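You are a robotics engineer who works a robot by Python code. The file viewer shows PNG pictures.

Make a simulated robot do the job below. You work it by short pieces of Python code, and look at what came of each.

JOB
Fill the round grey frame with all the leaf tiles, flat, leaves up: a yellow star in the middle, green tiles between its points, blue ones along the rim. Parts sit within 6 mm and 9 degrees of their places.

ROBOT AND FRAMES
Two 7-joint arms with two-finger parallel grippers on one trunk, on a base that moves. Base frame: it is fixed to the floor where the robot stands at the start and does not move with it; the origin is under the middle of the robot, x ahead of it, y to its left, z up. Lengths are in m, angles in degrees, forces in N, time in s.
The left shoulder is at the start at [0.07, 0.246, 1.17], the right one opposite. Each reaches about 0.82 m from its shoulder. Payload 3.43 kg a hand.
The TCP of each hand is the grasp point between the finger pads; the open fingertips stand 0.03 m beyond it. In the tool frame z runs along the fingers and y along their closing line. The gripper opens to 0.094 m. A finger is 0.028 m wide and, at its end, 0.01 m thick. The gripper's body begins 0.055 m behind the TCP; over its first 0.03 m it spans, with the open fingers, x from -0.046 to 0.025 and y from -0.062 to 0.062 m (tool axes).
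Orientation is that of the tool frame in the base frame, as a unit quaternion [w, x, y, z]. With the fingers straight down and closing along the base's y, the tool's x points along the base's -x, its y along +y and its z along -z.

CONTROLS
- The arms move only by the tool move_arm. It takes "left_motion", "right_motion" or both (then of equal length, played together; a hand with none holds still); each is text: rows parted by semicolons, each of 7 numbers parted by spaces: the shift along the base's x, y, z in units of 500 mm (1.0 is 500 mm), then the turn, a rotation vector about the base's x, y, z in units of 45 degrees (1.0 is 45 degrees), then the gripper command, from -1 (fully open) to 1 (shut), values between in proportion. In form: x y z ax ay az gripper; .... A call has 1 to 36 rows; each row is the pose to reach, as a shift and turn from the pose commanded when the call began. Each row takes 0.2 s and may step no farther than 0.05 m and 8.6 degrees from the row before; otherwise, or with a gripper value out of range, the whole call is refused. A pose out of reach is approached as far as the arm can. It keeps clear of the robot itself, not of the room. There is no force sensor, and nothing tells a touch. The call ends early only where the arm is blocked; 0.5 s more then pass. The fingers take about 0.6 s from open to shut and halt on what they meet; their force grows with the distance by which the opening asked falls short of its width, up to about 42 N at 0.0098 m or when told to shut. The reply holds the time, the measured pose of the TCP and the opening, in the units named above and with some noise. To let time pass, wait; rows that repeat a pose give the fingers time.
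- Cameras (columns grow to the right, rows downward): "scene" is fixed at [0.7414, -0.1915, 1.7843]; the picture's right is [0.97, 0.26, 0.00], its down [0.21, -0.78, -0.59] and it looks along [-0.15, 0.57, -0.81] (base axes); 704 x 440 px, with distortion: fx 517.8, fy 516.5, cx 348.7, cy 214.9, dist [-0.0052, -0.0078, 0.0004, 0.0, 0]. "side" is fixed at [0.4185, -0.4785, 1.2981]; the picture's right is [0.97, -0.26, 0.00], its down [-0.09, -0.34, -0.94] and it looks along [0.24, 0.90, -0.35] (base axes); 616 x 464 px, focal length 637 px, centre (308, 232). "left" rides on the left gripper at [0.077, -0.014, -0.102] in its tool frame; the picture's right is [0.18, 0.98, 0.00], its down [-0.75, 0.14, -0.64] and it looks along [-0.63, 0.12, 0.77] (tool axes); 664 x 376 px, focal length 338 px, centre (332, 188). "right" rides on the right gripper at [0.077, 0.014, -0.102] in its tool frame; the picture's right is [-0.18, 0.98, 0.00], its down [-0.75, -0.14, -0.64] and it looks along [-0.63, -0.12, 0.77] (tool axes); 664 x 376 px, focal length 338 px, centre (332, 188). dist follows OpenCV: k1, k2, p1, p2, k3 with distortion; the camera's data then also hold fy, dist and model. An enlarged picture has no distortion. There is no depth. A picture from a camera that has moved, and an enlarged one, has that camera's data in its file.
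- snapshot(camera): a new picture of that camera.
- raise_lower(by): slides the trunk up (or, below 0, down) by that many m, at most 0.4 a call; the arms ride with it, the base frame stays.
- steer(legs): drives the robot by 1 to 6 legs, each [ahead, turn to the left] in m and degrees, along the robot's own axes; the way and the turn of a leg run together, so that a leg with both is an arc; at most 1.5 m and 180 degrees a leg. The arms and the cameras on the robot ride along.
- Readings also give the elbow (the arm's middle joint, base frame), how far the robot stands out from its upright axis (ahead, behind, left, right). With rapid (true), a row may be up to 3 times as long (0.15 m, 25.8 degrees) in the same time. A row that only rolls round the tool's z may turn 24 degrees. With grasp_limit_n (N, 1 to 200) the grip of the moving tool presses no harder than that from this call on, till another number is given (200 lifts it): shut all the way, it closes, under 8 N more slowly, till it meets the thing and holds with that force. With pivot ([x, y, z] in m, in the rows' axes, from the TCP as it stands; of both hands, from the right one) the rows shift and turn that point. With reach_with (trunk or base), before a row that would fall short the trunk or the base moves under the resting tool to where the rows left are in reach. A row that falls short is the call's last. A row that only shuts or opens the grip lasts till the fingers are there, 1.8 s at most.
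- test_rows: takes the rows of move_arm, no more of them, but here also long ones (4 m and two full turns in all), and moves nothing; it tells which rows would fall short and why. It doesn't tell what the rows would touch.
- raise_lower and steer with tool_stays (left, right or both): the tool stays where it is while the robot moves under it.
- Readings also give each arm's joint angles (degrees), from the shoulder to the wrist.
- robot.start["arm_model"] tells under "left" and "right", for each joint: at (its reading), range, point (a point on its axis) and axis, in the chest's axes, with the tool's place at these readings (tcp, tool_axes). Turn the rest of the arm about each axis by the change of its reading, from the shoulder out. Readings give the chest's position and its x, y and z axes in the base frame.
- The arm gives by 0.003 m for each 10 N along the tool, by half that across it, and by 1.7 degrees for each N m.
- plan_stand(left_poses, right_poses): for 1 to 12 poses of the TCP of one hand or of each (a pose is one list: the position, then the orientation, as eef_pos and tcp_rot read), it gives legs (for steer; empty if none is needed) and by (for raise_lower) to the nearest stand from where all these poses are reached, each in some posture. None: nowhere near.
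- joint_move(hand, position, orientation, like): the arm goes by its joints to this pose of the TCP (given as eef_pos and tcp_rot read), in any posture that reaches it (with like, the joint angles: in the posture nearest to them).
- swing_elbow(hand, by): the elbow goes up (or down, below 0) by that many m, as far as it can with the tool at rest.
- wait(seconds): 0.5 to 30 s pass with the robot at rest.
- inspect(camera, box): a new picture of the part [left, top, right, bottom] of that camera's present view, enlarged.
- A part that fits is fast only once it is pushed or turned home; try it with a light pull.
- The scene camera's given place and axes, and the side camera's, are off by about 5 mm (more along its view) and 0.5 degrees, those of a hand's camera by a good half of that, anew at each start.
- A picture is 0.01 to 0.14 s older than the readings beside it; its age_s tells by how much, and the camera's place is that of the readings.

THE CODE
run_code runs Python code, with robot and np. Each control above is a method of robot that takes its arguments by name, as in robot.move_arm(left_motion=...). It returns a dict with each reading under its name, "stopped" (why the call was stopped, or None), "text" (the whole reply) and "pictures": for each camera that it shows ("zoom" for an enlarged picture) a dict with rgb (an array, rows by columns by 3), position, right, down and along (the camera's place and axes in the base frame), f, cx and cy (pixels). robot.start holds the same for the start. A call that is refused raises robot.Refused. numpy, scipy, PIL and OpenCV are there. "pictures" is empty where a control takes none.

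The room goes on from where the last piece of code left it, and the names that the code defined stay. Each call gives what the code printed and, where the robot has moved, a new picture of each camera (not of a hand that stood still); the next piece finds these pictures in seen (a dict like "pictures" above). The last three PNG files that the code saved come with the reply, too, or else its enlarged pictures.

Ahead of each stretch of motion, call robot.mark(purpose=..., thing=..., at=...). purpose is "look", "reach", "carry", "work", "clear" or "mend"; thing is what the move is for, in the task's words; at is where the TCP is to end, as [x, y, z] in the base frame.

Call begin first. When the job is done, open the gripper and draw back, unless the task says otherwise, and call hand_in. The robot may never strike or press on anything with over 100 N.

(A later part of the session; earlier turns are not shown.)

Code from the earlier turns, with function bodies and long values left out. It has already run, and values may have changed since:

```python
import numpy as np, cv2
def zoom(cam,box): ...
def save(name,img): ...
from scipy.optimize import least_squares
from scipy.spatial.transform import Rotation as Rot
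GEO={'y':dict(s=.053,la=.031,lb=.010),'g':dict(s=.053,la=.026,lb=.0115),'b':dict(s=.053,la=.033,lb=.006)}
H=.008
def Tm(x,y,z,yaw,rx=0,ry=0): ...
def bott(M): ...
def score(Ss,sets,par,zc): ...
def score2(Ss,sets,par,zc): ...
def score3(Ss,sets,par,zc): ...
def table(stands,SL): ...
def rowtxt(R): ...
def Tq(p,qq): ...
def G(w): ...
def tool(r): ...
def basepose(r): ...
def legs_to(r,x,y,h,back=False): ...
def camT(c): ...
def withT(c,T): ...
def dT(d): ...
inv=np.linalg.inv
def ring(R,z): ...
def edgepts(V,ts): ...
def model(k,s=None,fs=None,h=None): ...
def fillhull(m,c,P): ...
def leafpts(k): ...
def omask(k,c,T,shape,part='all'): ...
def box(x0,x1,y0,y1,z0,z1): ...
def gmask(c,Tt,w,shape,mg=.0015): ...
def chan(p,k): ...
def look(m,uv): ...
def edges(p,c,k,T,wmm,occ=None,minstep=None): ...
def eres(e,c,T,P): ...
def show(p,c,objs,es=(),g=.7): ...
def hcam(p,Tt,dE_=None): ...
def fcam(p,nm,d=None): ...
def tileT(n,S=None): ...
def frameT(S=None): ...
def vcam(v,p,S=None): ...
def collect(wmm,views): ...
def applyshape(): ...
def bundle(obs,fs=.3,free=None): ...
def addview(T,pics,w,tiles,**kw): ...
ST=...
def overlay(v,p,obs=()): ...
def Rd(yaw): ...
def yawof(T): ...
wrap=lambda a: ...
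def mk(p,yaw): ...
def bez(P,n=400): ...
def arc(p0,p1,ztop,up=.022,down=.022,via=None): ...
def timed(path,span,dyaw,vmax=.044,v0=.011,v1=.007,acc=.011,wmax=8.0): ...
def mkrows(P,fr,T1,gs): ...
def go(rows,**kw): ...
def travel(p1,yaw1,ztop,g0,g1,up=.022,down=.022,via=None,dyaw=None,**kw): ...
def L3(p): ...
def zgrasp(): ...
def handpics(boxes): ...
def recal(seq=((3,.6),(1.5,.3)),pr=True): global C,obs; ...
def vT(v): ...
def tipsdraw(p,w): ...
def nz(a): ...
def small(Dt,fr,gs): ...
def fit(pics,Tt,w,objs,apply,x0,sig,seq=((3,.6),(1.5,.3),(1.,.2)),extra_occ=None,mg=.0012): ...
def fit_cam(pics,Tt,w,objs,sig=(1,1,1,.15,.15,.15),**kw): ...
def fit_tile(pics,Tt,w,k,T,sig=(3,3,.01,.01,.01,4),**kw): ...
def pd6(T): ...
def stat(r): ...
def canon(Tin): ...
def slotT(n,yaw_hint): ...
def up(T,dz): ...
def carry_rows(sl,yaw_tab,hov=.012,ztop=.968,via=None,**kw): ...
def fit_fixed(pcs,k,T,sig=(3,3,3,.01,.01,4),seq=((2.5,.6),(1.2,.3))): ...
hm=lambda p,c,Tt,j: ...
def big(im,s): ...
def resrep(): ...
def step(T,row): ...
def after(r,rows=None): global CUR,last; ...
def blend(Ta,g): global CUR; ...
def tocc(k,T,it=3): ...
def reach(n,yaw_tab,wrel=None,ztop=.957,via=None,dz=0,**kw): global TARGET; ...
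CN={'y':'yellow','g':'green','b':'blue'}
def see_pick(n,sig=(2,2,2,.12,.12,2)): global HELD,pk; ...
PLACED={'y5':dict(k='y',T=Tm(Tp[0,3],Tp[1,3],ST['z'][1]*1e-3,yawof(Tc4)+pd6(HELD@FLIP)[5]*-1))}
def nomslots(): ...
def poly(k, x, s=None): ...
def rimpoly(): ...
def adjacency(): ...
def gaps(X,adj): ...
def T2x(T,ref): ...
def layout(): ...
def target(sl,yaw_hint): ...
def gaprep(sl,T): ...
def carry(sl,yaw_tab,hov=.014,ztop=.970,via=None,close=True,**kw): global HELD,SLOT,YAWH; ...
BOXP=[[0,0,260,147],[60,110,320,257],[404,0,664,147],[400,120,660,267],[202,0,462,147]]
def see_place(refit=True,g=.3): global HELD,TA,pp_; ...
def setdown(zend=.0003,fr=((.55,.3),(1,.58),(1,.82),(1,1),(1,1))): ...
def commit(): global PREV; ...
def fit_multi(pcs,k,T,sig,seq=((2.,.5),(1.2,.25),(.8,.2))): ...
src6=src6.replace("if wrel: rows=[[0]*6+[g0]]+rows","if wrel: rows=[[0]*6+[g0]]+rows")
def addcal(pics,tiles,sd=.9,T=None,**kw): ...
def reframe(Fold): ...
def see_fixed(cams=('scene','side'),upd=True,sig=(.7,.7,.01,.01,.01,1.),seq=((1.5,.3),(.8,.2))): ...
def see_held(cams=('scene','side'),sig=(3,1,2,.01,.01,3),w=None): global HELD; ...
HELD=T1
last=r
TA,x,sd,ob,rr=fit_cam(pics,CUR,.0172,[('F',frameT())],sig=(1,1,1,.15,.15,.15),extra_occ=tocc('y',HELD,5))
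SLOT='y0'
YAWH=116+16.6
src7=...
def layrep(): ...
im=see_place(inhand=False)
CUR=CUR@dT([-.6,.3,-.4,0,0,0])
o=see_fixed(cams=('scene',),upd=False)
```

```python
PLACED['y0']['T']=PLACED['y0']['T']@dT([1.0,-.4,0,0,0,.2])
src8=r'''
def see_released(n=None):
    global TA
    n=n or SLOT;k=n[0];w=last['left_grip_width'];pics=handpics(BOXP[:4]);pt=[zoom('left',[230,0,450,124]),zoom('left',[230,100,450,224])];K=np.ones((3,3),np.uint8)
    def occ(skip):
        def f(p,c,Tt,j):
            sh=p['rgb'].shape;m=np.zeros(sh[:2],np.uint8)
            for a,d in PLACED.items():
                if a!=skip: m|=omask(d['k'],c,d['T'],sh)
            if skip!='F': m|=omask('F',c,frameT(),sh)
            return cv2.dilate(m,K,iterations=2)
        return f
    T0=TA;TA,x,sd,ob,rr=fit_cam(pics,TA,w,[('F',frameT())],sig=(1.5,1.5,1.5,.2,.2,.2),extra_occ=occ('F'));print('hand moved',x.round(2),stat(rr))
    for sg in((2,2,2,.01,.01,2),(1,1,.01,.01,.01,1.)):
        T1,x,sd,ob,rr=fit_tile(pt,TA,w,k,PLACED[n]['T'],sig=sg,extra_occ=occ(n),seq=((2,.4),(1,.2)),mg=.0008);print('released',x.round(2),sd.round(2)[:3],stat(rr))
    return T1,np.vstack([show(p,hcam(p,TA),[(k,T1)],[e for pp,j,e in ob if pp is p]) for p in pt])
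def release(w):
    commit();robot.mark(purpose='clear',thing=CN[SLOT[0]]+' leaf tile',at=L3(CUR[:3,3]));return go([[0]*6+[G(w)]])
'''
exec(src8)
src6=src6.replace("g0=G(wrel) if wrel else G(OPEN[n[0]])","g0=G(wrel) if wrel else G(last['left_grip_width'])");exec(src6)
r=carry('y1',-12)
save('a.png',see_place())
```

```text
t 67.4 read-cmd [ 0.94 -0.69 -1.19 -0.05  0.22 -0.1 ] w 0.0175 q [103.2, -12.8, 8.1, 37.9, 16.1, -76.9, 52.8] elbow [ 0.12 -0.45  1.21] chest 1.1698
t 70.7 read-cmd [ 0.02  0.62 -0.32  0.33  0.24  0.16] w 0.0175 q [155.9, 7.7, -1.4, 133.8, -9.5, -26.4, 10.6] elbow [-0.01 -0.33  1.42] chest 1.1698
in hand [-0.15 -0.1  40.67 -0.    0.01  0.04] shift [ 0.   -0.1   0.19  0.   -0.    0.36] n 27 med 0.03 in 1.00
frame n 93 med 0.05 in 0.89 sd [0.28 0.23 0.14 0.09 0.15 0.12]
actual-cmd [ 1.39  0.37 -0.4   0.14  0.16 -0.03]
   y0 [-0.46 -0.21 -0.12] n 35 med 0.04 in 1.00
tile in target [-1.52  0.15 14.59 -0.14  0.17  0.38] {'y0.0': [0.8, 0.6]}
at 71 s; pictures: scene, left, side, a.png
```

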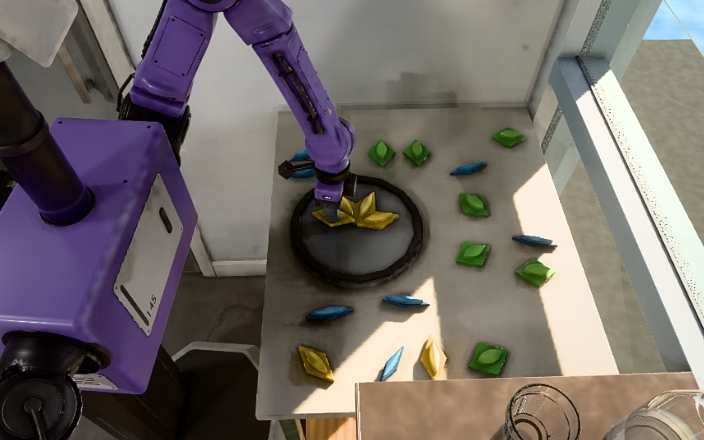

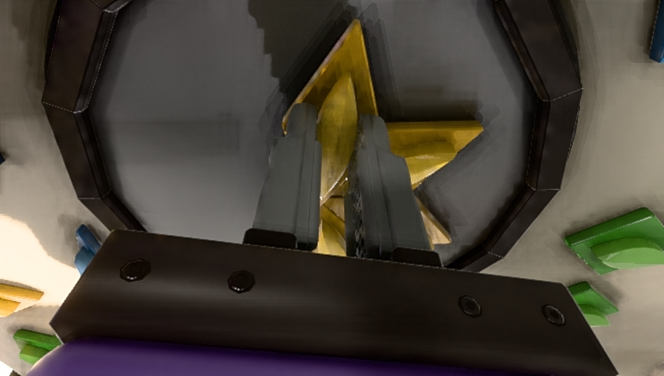

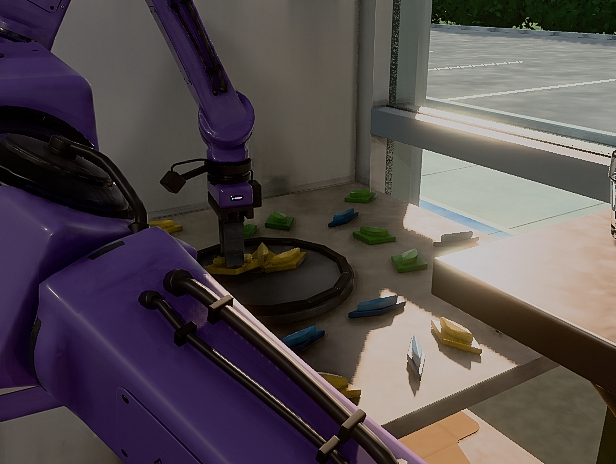

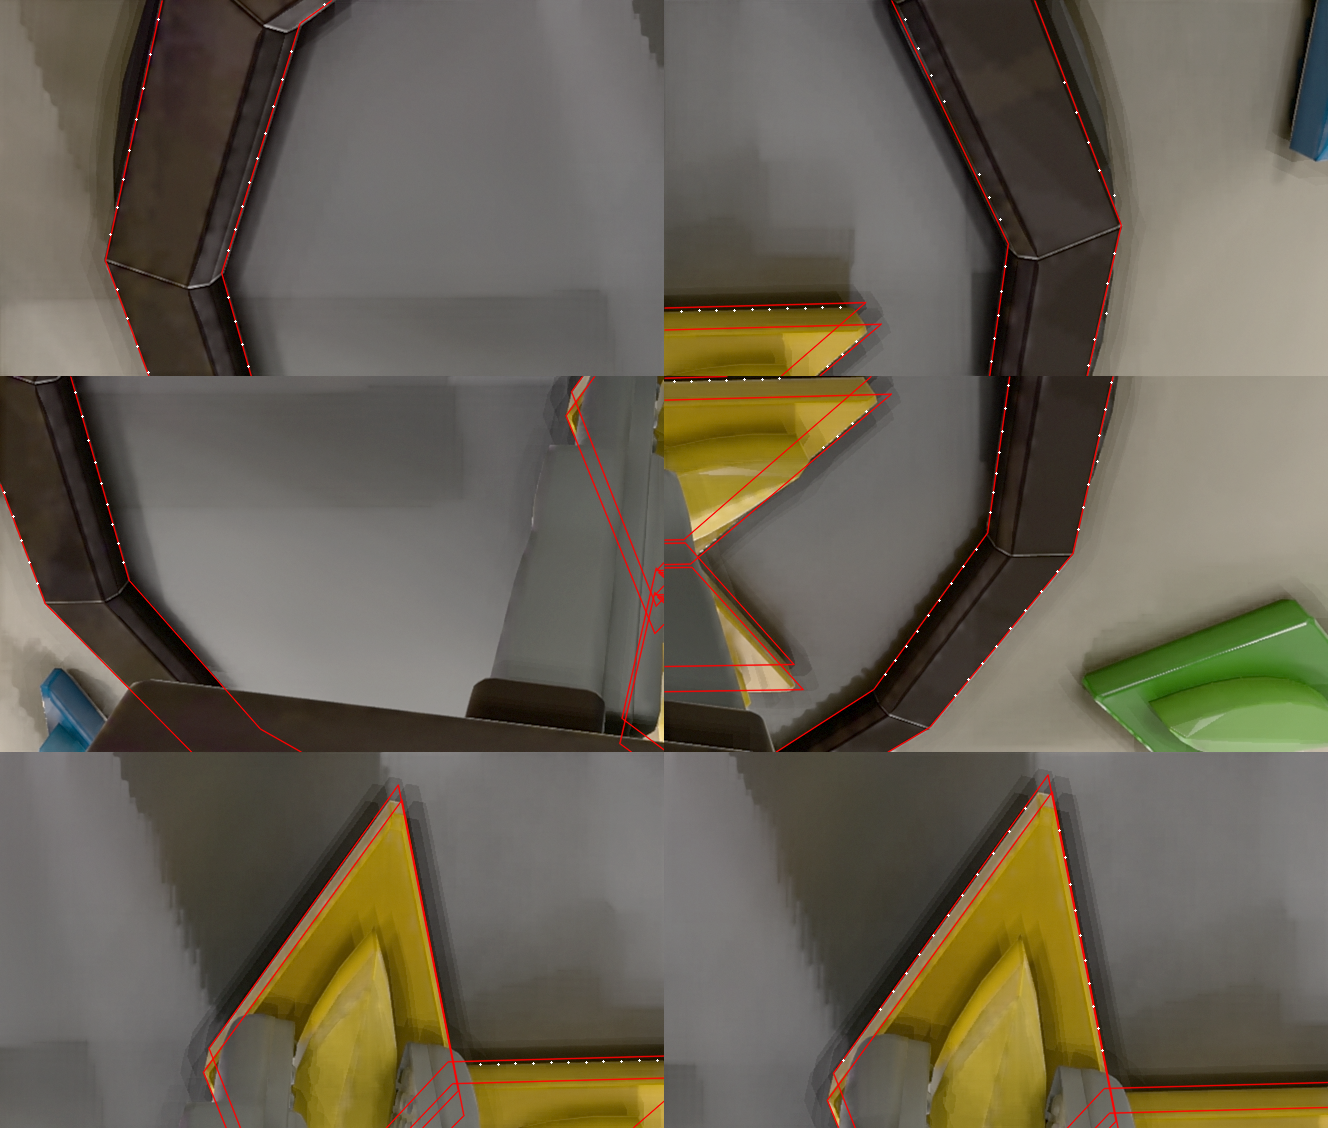

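```python
PLACED['y0']['T']=PLACED['y0']['T']@dT([-.35,-.15,0,0,0,-.1])
src9=r'''
def mixT(A,B,g): d=inv(A)@B;return A@dT(np.r_[d[:3,3]*1e3,np.degrees(Rot.from_matrix(d[:3,:3]).as_rotvec())]*g)
def outward(Ts): d=Ts[:2,3]-frameT()[:2,3];return np.r_[d/np.linalg.norm(d),0]
def lower(out=0.,side=(0,0,0),zend=.0016,g=.75,zs=((.0105,.7,1),(.007,1,1),(.004,1,.6),(None,1,0))):
    """zs: height, share of the correction made, share of the entry offset kept"""
    Ts=target(SLOT,YAWH);Te=mixT(CUR,TA,g);Te[2,3]=TA[2,3];Th=Te@HELD;off=outward(Ts)*out+np.array(side)
    dy=wrap(np.degrees(np.arctan2(Ts[1,0],Ts[0,0])-np.arctan2(Th[1,0],Th[0,0])));rows=[]
    for z,a,b in zs:
        d=(Ts[:3,3]+off*b-Th[:3,3])*a;d[2]=Ts[2,3]+(zend if z is None else z)-Th[2,3]
        rows.append(list(d/.5)+[0,0,dy*a/45,1])
    print('rows mm',(np.array(rows)[:,:3]*500).round(1).tolist(),round(dy,2));return go(rows)
'''
exec(src9)
r=lower(out=.0018)
im=see_place(inhand=False);save('a.png',im[752:])
```

```text
rows mm [[-0.5, -0.1, -4.1], [-0.7, -0.1, -7.6], [0.0, -0.1, -10.6], [1.1, -0.0, -13.0]] -0.47
t 72.0 read-cmd [ 0.4  -0.34 -0.11  0.33  0.36  0.04] w 0.0175 q [152.9, 7.3, -1.2, 133.0, -10.4, -23.9, 9.9] elbow [ 0.01 -0.33  1.41] chest 1.1698
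in hand [-0.15 -0.1  40.67 -0.    0.01  0.04] shift [-0.01 -0.01  0.12  0.   -0.   -0.05] n 27 med 0.02 in 1.00
frame n 83 med 0.05 in 0.88 sd [0.26 0.23 0.13 0.09 0.15 0.13]
actual-cmd [ 1.09 -0.09  0.11  0.13  0.2   0.  ]
   y0 [-0.11 -0.13  0.  ] n 34 med 0.01 in 1.00
tile in target [-0.1  -0.38  1.09 -0.13  0.2  -0.02] {'y0.0': [0.7, 0.8]}
at 72 s; pictures: scene, left, side, a.png
```

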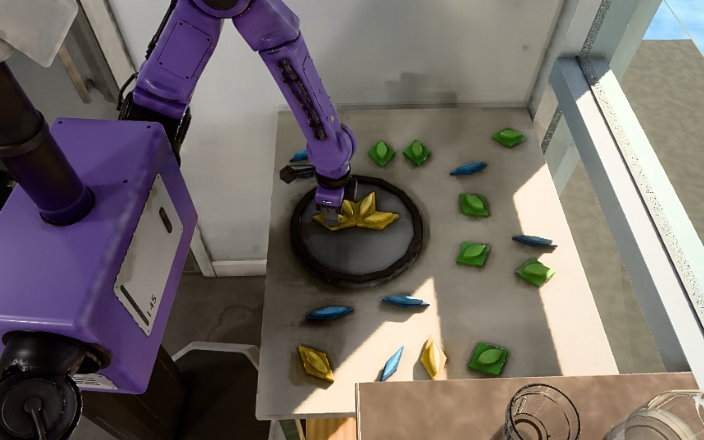

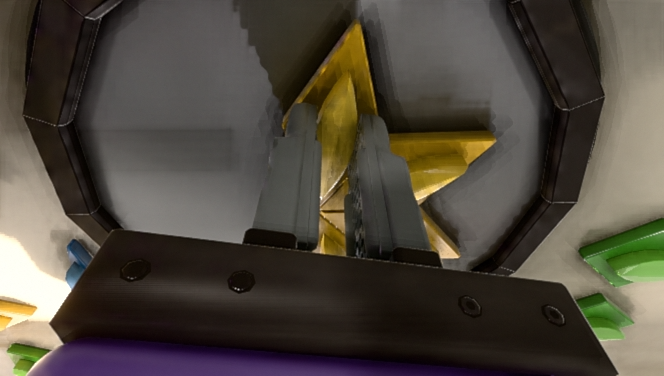

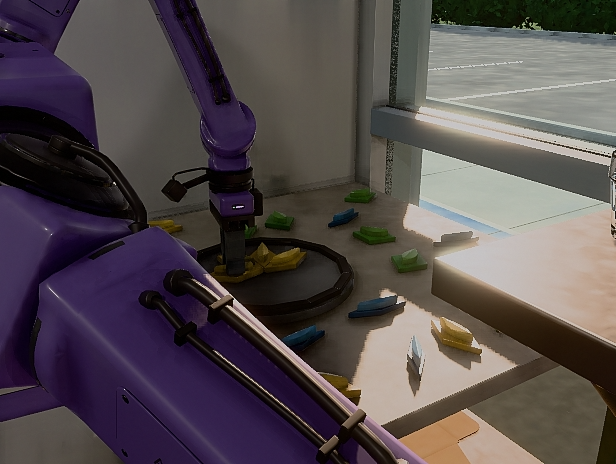

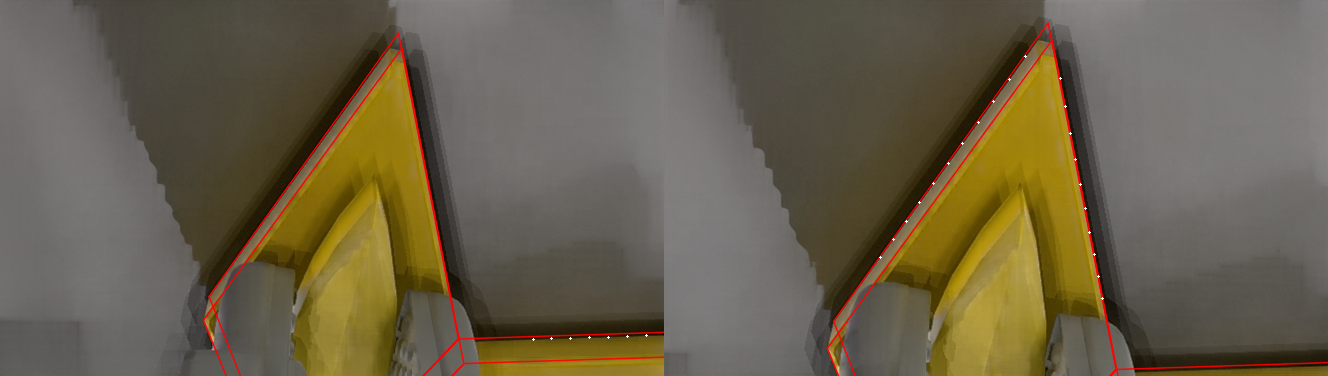

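```python
release(.026);T1,im=see_released();save('b.png',im);PLACED[SLOT]['T']=T1
CUR=mixT(CUR,TA,.3)
r=reach('y1',-21)
save('a.png',see_pick('y1'))
o=see_fixed(cams=('scene',),upd=False)
```

```text
t 72.3 read-cmd [ 0.2  -0.36 -0.11  0.34  0.24  0.04] w 0.0262 q [152.8, 7.3, -1.2, 132.9, -10.4, -23.9, 9.9] elbow [ 0.01 -0.33  1.41] chest 1.1698
hand moved [-0.19  0.13  0.03  0.05  0.07 -0.01] n 80 med 0.05 in 0.95
released [ 0.04 -0.06  0.8  -0.   -0.   -0.24] [0.29 0.09 1.1 ] n 27 med 0.02 in 0.96
released [ 0.22 -0.05  0.   -0.   -0.   -0.41] [0.17 0.1  0.01] n 27 med 0.05 in 0.96
t 75.5 read-cmd [-0.23  1.66  1.61  0.    0.   -0.03] w 0.04 q [155.4, 34.5, -42.7, 109.7, -2.6, -34.4, -49.1] elbow [-0.02 -0.18  1.37] chest 1.1695
y1 in tool [-1.44 -1.69 39.49  0.   -0.   -0.1 ] sd [0.21 0.07 0.33] n 48 med 0.01 in 1.00
y5 [-0.09 -0.02  0.08] n 132 med 0.05 in 1.00 in slot [-1.35  0.25 -0.2 ]
y6 [ 0.15  0.04 -0.01] n 57 med 0.05 in 1.00 in slot [ 0.44 -0.61 -0.2 ]
y0 [0.58 0.1  0.1 ] n 52 med 0.03 in 1.00 in slot [-0.48 -0.41  0.18]
y1 [-0.17  1.12  0.33] n 118 med 0.05 in 0.99 in slot [ 0.9   0.87 -0.16]
at 75 s; pictures: scene, left, side, b.png, a.png
```

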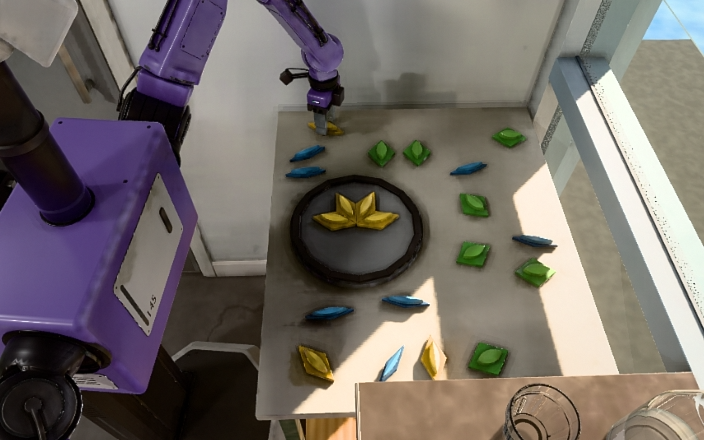

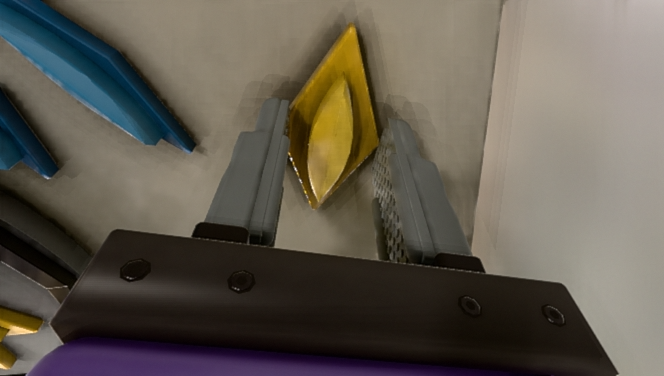

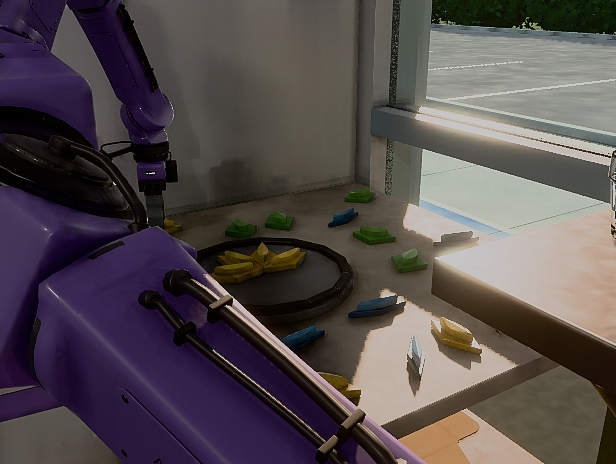

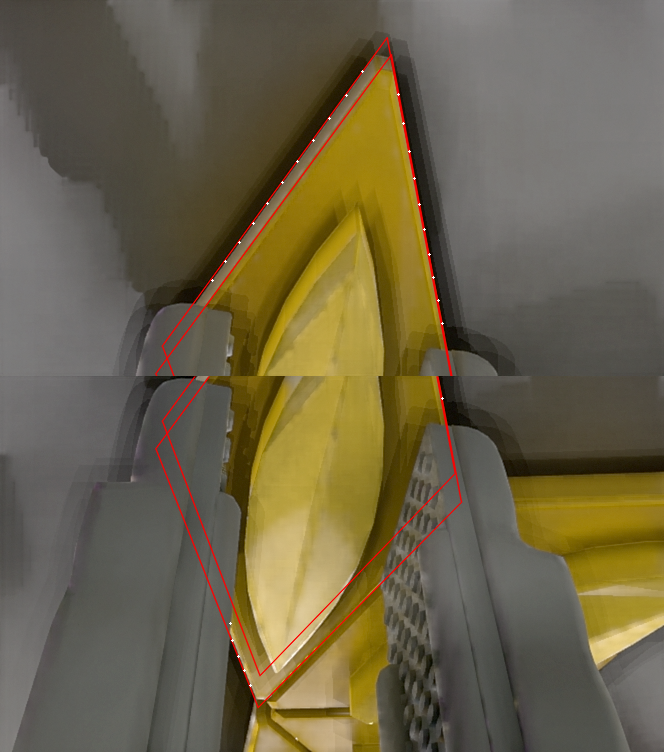

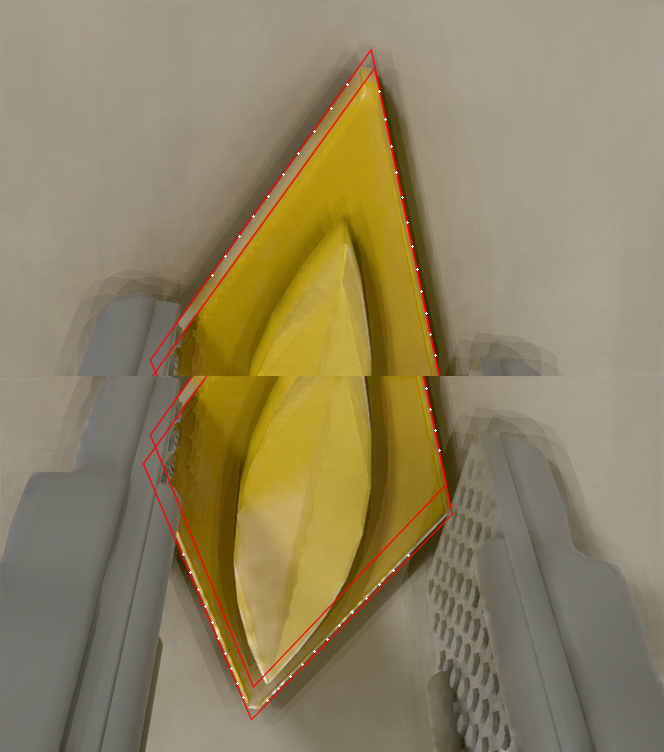

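```python
pS=[zoom('scene',[300,175,417,248])];pD=[zoom('side',[208,220,311,298])];K=np.ones((3,3),np.uint8)
pc=[(pS[0],fcam(pS[0],'scene')),(pD[0],fcam(pD[0],'side'))]
def joint_star(pc,free_s=True):
    nm=list(PLACED);P0=[PLACED[n]['T'] for n in nm];x=np.r_[0,0,0,np.zeros(3*len(nm))]
    Tof=lambda x,i:P0[i]@dT([x[3+3*i],x[4+3*i],x[0],0,0,x[5+3*i]])
    for wmm,fs in((2,.4),(1.2,.2),(.8,.15)):
        ob=[]
        for p,c in pc:
            sh=p['rgb'].shape;ms=[cv2.dilate(omask('y',c,Tof(x,i),sh),K,iterations=2) for i in range(len(nm))]
            for i in range(len(nm)):
                e=edges(p,c,'y',Tof(x,i),wmm,np.max([ms[j] for j in range(len(nm)) if j!=i],0))
                if e is not None: ob.append((p,c,i,e))
        def f(x):
            M=model('y',GEO['y']['s']+x[1]*1e-3,h=H+x[2]*1e-3)[0];return np.r_[np.concatenate([eres(e,c,Tof(x,i),M) for p,c,i,e in ob]),x*.05]
        o=least_squares(f,x,loss='cauchy',f_scale=fs);x=o.x
    return x,o,ob,[Tof(x,i) for i in range(len(nm))]
x,o,ob,Tn=joint_star(pc);print('dz ds dH',x[:3].round(2),x[3:].reshape(-1,3).round(2),stat(o.fun))
# the rim alone, same pictures
for p,c in pc:
    e=edges(p,c,'F',frameT(),1.2);rr=eres(e,c,frameT(),model('F')[0]);g=e['i']//126;print({int(a):(int((g==a).sum()),round(float(np.median(rr[g==a])),2)) for a in set(g)})
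save('a.png',np.hstack([show(p,c,[('y',T) for T in Tn]+[('F',frameT())],[e for pp,cc,i,e in ob if pp is p])[:442] for p,c in pc]))
```

```text
dz ds dH [-0.1  -1.01  1.26] [[-0.07 -0.54  0.05]
 [ 0.24 -0.27  0.02]
 [ 0.61  0.52 -0.09]
 [-0.14  0.61  0.28]] n 209 med 0.04 in 0.98
{1: (41, -0.22), 3: (10, 0.22), 4: (56, 0.11)}
{1: (29, 0.03), 4: (29, -0.14)}
at 75 s; pictures: a.png
```

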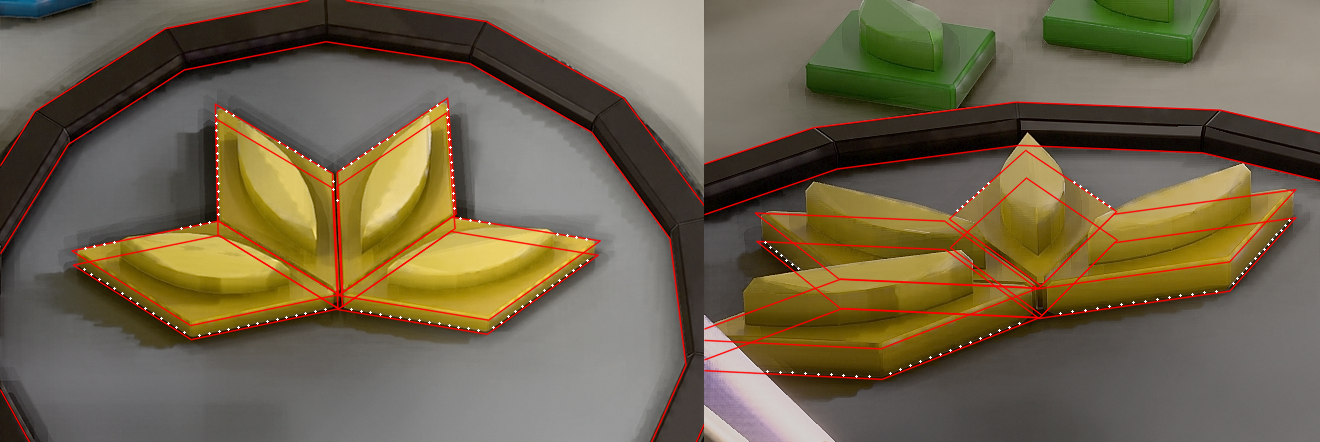

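```python
ZF=.0009
def zfl(): return ST['z'][1]*1e-3+ZF
src7=src7.replace("ST['z'][1]*1e-3","zfl()");exec(src7)
def slotT(n,yaw_hint):
    s=nomslots()[n];a=s[2]+180*np.round((yaw_hint-s[2])/180);return Tm(s[0],s[1],zfl(),a)
for d in PLACED.values(): d['T'][2,3]=zfl()
o=see_fixed(cams=('scene',),upd=True,sig=(1.5,1.5,.01,.01,.01,1.5))
for n in PLACED: print(n,gaprep(n,PLACED[n]['T']))
src9=src9.replace("zend=.0016","zend=.0008").replace("((.0105,.7,1),(.007,1,1),(.004,1,.6),(None,1,0))","((.0105,.7,1),(.007,1,1),(.0035,1,.6),(None,1,0))");exec(src9)
r=carry('y2',39)
save('a.png',see_place())
```

```text
y5 [-0.34 -0.61  0.05] n 132 med 0.05 in 1.00 in slot [-1.6  -0.34 -0.23]
y6 [-0.52 -0.2  -0.02] n 57 med 0.05 in 1.00 in slot [-0.24 -0.85 -0.2 ]
y0 [-0.07  0.41  0.09] n 52 med 0.03 in 1.00 in slot [-1.13 -0.1   0.18]
y1 [0.01 0.52 0.35] n 118 med 0.05 in 1.00 in slot [ 1.08  0.26 -0.13]
y5 {'y6.0': [-0.4, -0.4]}
y6 {'y0.0': [0.7, 1.0], 'y5.1': [-0.4, -0.4]}
y0 {'y1.0': [-0.3, -0.0], 'y6.1': [0.7, 1.0]}
y1 {'y0.0': [-0.3, -0.0]}
t 77.7 read-cmd [-0.52  1.88  1.31  0.    0.   -0.03] w 0.0172 q [155.4, 34.5, -42.7, 109.6, -2.6, -34.5, -49.0] elbow [-0.02 -0.18  1.37] chest 1.1695
t 81.0 read-cmd [-0.31 -0.36 -0.8   0.1   0.31  0.17] w 0.0171 q [154.4, -11.7, 1.0, 130.8, 32.2, -29.2, 34.8] elbow [-0.01 -0.43  1.41] chest 1.1696
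in hand [-1.16 -0.31 39.57  0.   -0.   -0.22] shift [-0.27 -0.31 -0.08  0.    0.    0.12] n 25 med 0.02 in 1.00
frame n 91 med 0.06 in 0.92 sd [0.26 0.22 0.13 0.08 0.14 0.13]
actual-cmd [-0.26  0.24  0.06 -0.06  0.09 -0.01]
   y1 [-0.32 -0.31  0.01] n 29 med 0.02 in 1.00
tile in target [-0.07 -0.02 13.86  0.06  0.09  0.13] {'y1.0': [0.3, 0.3]}
at 81 s; pictures: scene, left, side, a.png
```

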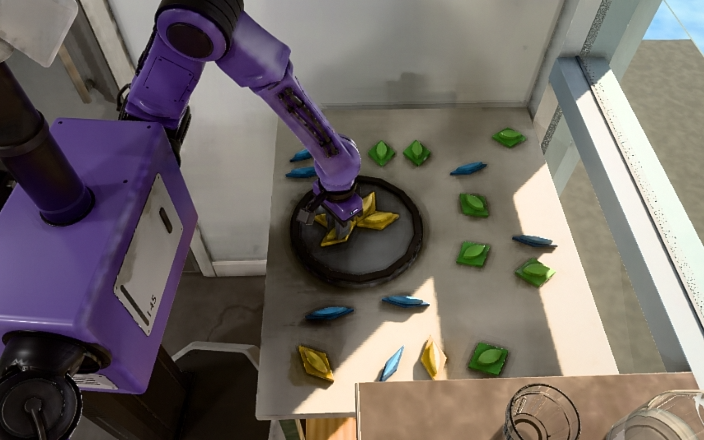

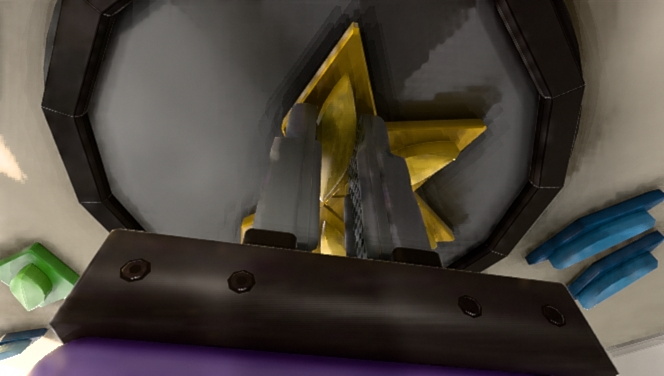

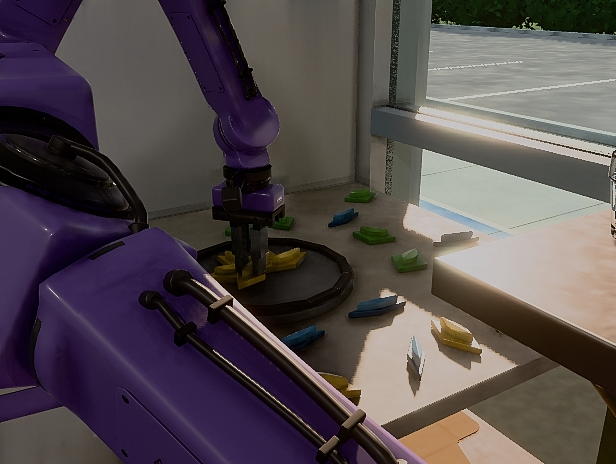

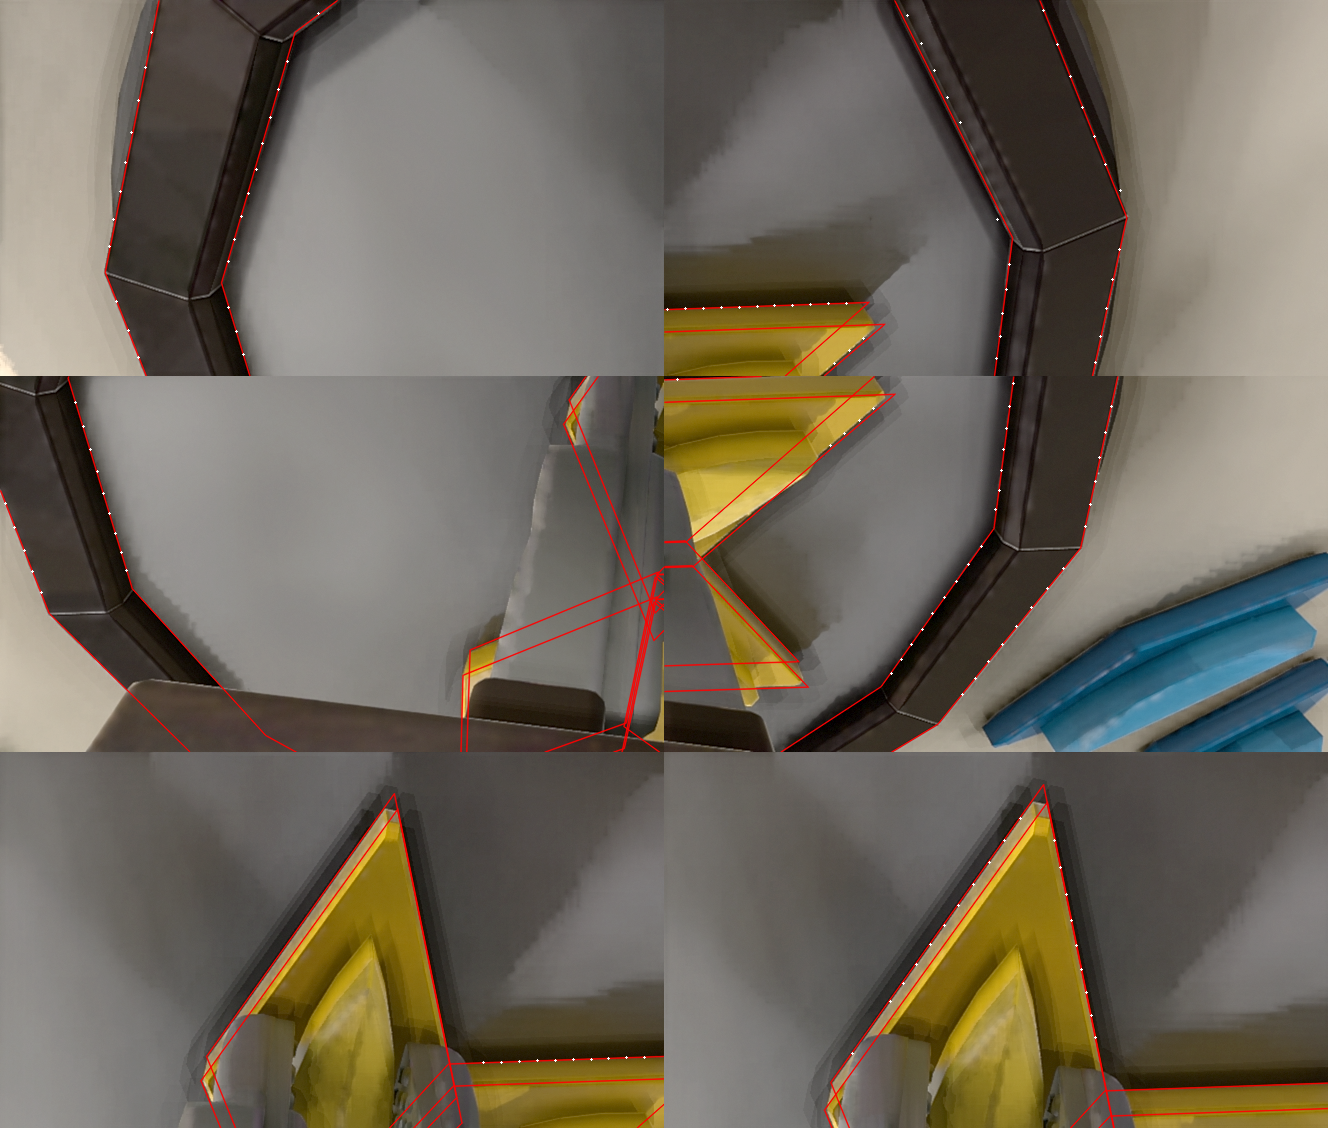

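```python
PLACED['y1']['T']=PLACED['y1']['T']@dT([-.15,-.15,0,0,0,0])
r=lower(out=.002)
im=see_place(inhand=False);save('a.png',im[752:])
```

```text
rows mm [[-0.8, -1.1, -3.4], [-1.2, -1.6, -6.9], [-0.7, -0.9, -10.4], [-0.0, 0.1, -13.1]] -0.11
t 82.3 read-cmd [-1.6  -0.95 -0.26  0.1   0.31  0.05] w 0.0171 q [151.8, -11.3, 1.1, 130.2, 32.0, -26.6, 33.6] elbow [ 0.   -0.43  1.4 ] chest 1.1696
in hand [-1.16 -0.31 39.57  0.   -0.   -0.22] shift [ 0.01  0.05 -0.01  0.    0.    0.07] n 25 med 0.01 in 1.00
frame n 87 med 0.08 in 0.90 sd [0.23 0.22 0.12 0.09 0.14 0.12]
actual-cmd [-0.76 -0.26  0.04 -0.01  0.07 -0.04]
   y1 [-0.17 -0.02 -0.08] n 33 med 0.02 in 1.00
tile in target [ 0.56 -0.47  0.82  0.01  0.07  0.03] {'y1.0': [0.4, 0.4]}
at 82 s; pictures: scene, left, side, a.png
```

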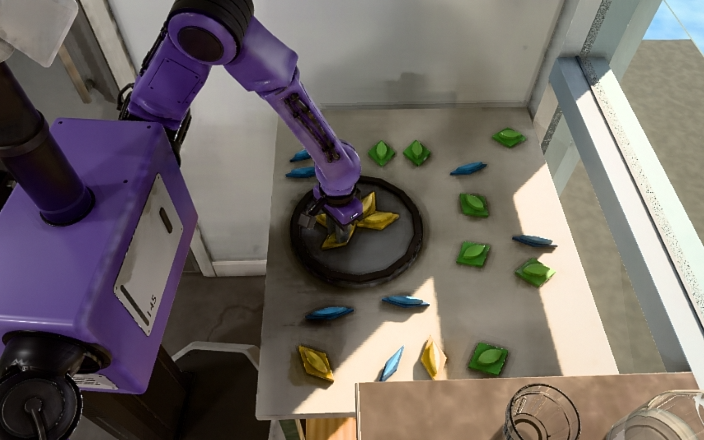

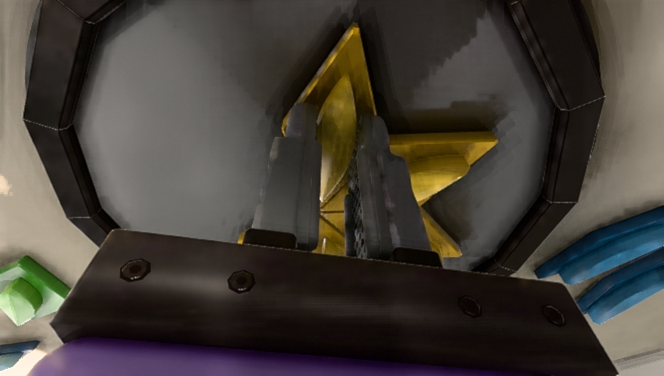

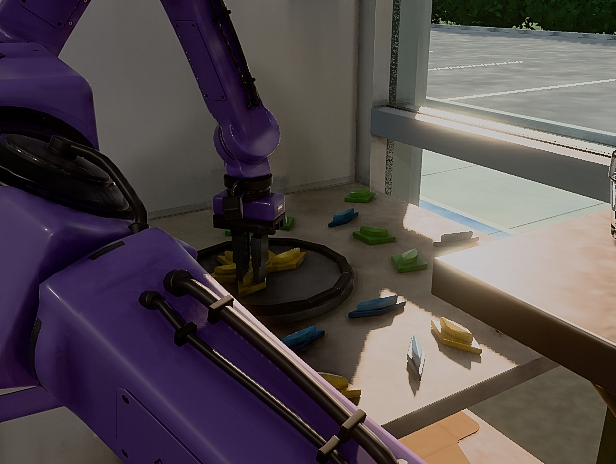

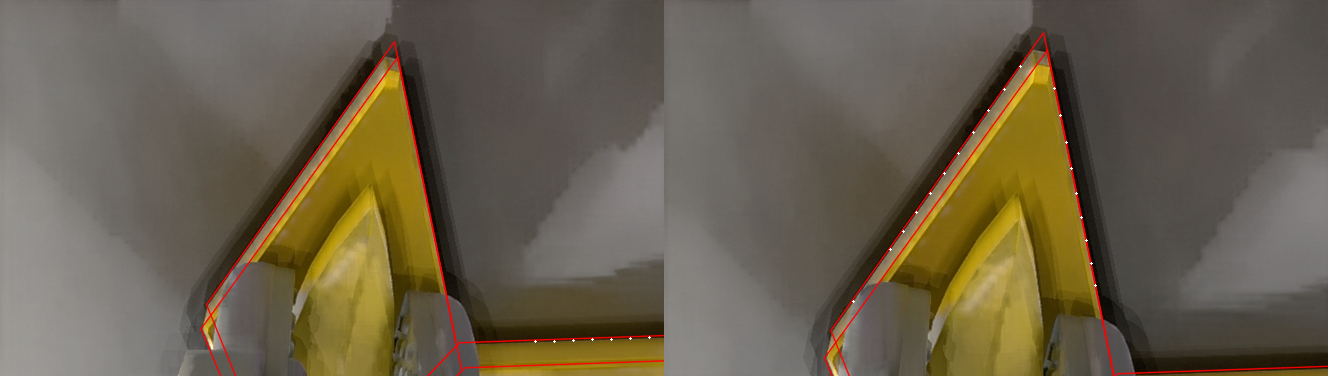

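```python
release(.026);T1,im=see_released();PLACED[SLOT]['T']=T1
CUR=mixT(CUR,TA,.3)
r=reach('y7',-46)
save('a.png',see_pick('y7'))
```

```text
t 82.8 read-cmd [-0.38 -0.95 -0.26  0.1   0.31  0.05] w 0.026 q [151.8, -11.2, 1.1, 130.4, 31.9, -26.5, 33.5] elbow [ 0.   -0.43  1.4 ] chest 1.1696
hand moved [ 0.32  0.26 -0.05 -0.08  0.15 -0.01] n 83 med 0.08 in 0.87
released [ 0.15 -0.    0.24  0.   -0.    0.06] [0.33 0.11 1.2 ] n 24 med 0.01 in 0.96
released [ 0.21 -0.01  0.   -0.   -0.    0.  ] [0.17 0.11 0.01] n 23 med 0.02 in 1.00
t 86.4 read-cmd [-1.72  0.52  1.01  0.33 -0.09  0.03] w 0.04 q [134.7, -14.8, 43.0, 106.7, -26.0, -41.3, 43.2] elbow [ 0.05 -0.46  1.35] chest 1.169
y7 in tool [ 0.16  0.22 39.07  0.    0.01  0.44] sd [0.22 0.08 0.39] n 45 med 0.05 in 1.00
at 86 s; pictures: scene, left, side, a.png
```

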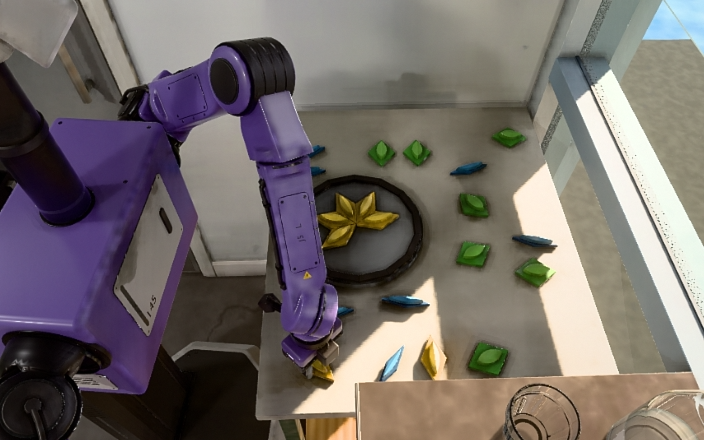

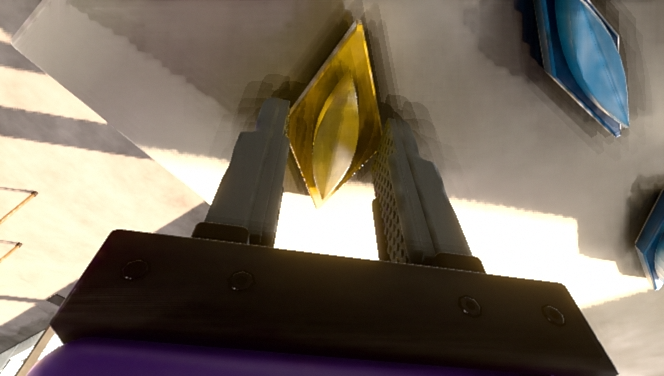

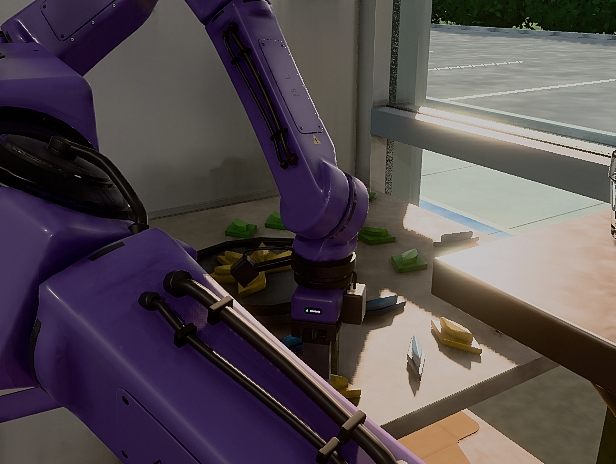

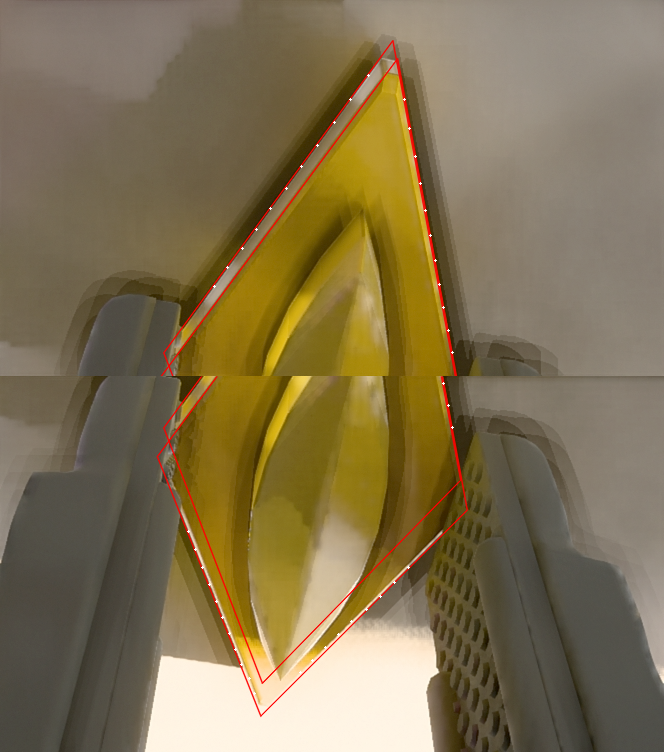

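```python
r=carry('y4',-38)
save('a.png',see_place())
```

```text
t 88.4 read-cmd [-1.16 -0.13  0.91  0.14  0.08 -0.08] w 0.0171 q [134.7, -14.7, 42.9, 106.8, -26.0, -41.3, 43.1] elbow [ 0.05 -0.46  1.35] chest 1.169
t 91.5 read-cmd [-1.07  0.59  0.19  0.25  0.07  0.04] w 0.0171 q [140.4, 25.8, 17.7, 113.8, -36.9, -49.0, 19.7] elbow [ 0.05 -0.25  1.36] chest 1.1693
in hand [-0.02 -0.11 39.    0.    0.01  0.1 ] shift [ 0.18 -0.11  0.07  0.   -0.    0.34] n 28 med 0.03 in 1.00
frame n 88 med 0.04 in 1.00 sd [0.44 0.41 0.16 0.14 0.14 0.14]
actual-cmd [-0.4   0.43  0.25  0.1   0.03 -0.03]
   y5 [ 0.07 -0.51 -0.1 ] n 31 med 0.03 in 1.00
   y6 [-0.01  0.02 -0.03] n 14 med 0.01 in 1.00
   y2 [-0.32 -0.    0.12] n 20 med 0.03 in 1.00
tile in target [ 0.55  0.26 13.82 -0.1   0.04  0.37] {'y5.0': [0.0, 0.5]}
at 92 s; pictures: scene, left, side, a.png
```

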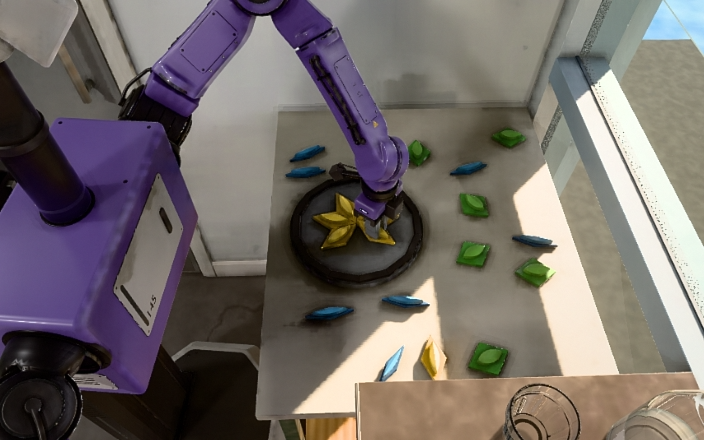

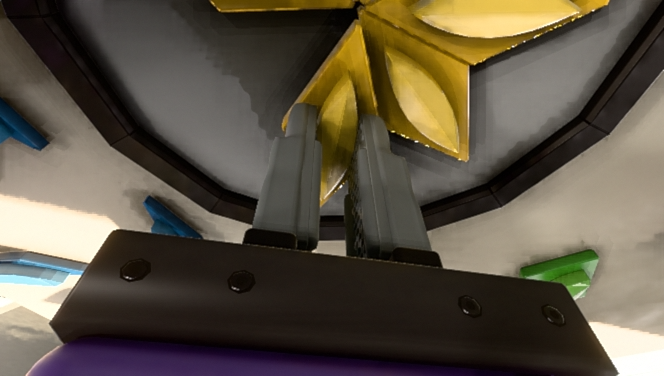

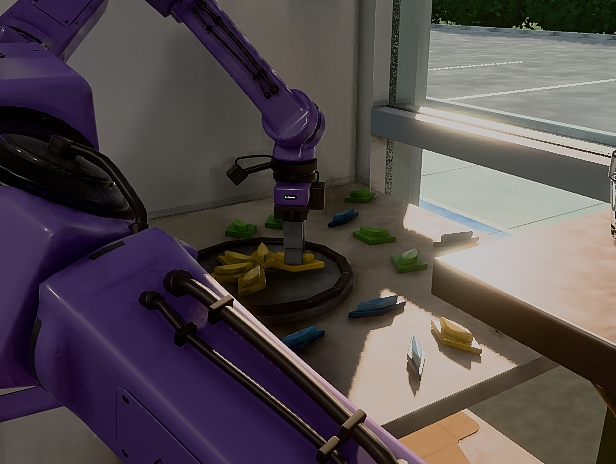

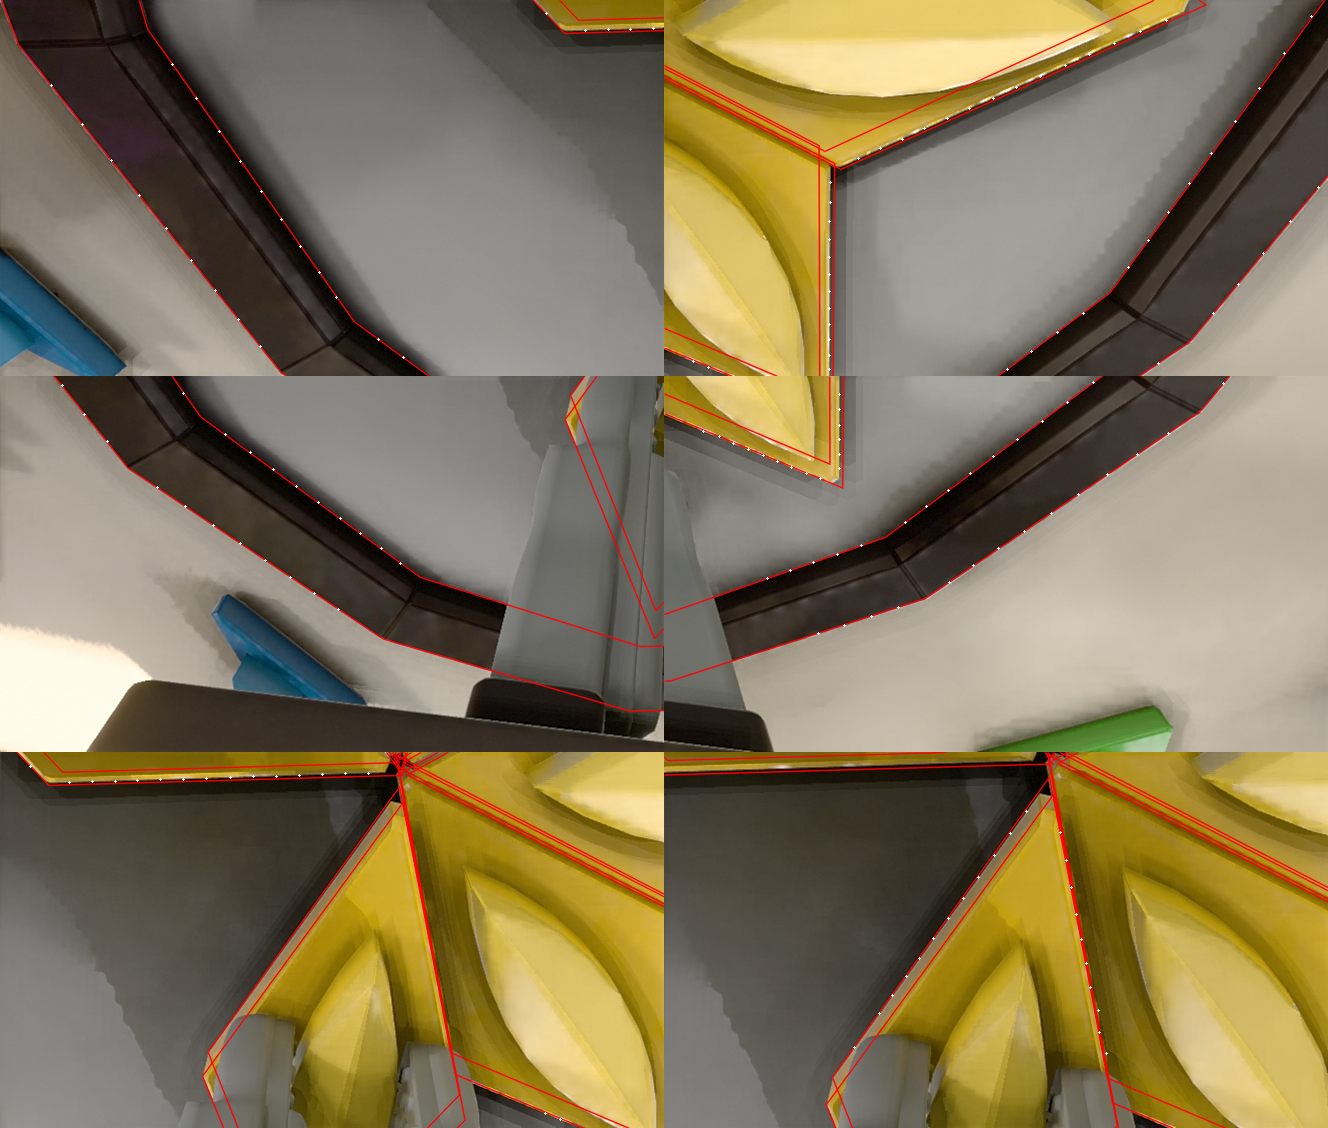

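```python
PLACED['y5']['T']=PLACED['y5']['T']@dT([0,-.25,0,0,0,0])
r=lower(out=.002)
im=see_place(inhand=False);save('a.png',im[752:])
```

```text
rows mm [[1.1, -0.6, -3.3], [1.5, -0.9, -6.8], [0.8, -0.6, -10.3], [-0.3, -0.2, -13.0]] -0.36
t 92.8 read-cmd [-0.2  -0.12 -0.63  0.23 -0.04  0.15] w 0.0171 q [138.6, 25.1, 17.5, 113.5, -38.3, -47.0, 19.4] elbow [ 0.05 -0.26  1.35] chest 1.1693
in hand [-0.02 -0.11 39.    0.    0.01  0.1 ] shift [ 0.04 -0.05  0.11  0.   -0.   -0.06] n 28 med 0.01 in 1.00
frame n 79 med 0.04 in 1.00 sd [0.44 0.39 0.16 0.14 0.15 0.15]
actual-cmd [-0.41 -0.29 -0.54  0.09  0.03  0.04]
   y5 [ 0.05 -0.27  0.01] n 26 med 0.03 in 1.00
   y6 [-0.16 -0.01 -0.  ] n 15 med 0.02 in 1.00
   y2 [-0.37 -0.14  0.18] n 21 med 0.01 in 1.00
tile in target [ 0.11 -0.62  1.59 -0.09  0.04 -0.06] {'y5.0': [0.7, 0.7]}
at 93 s; pictures: scene, left, side, a.png
```

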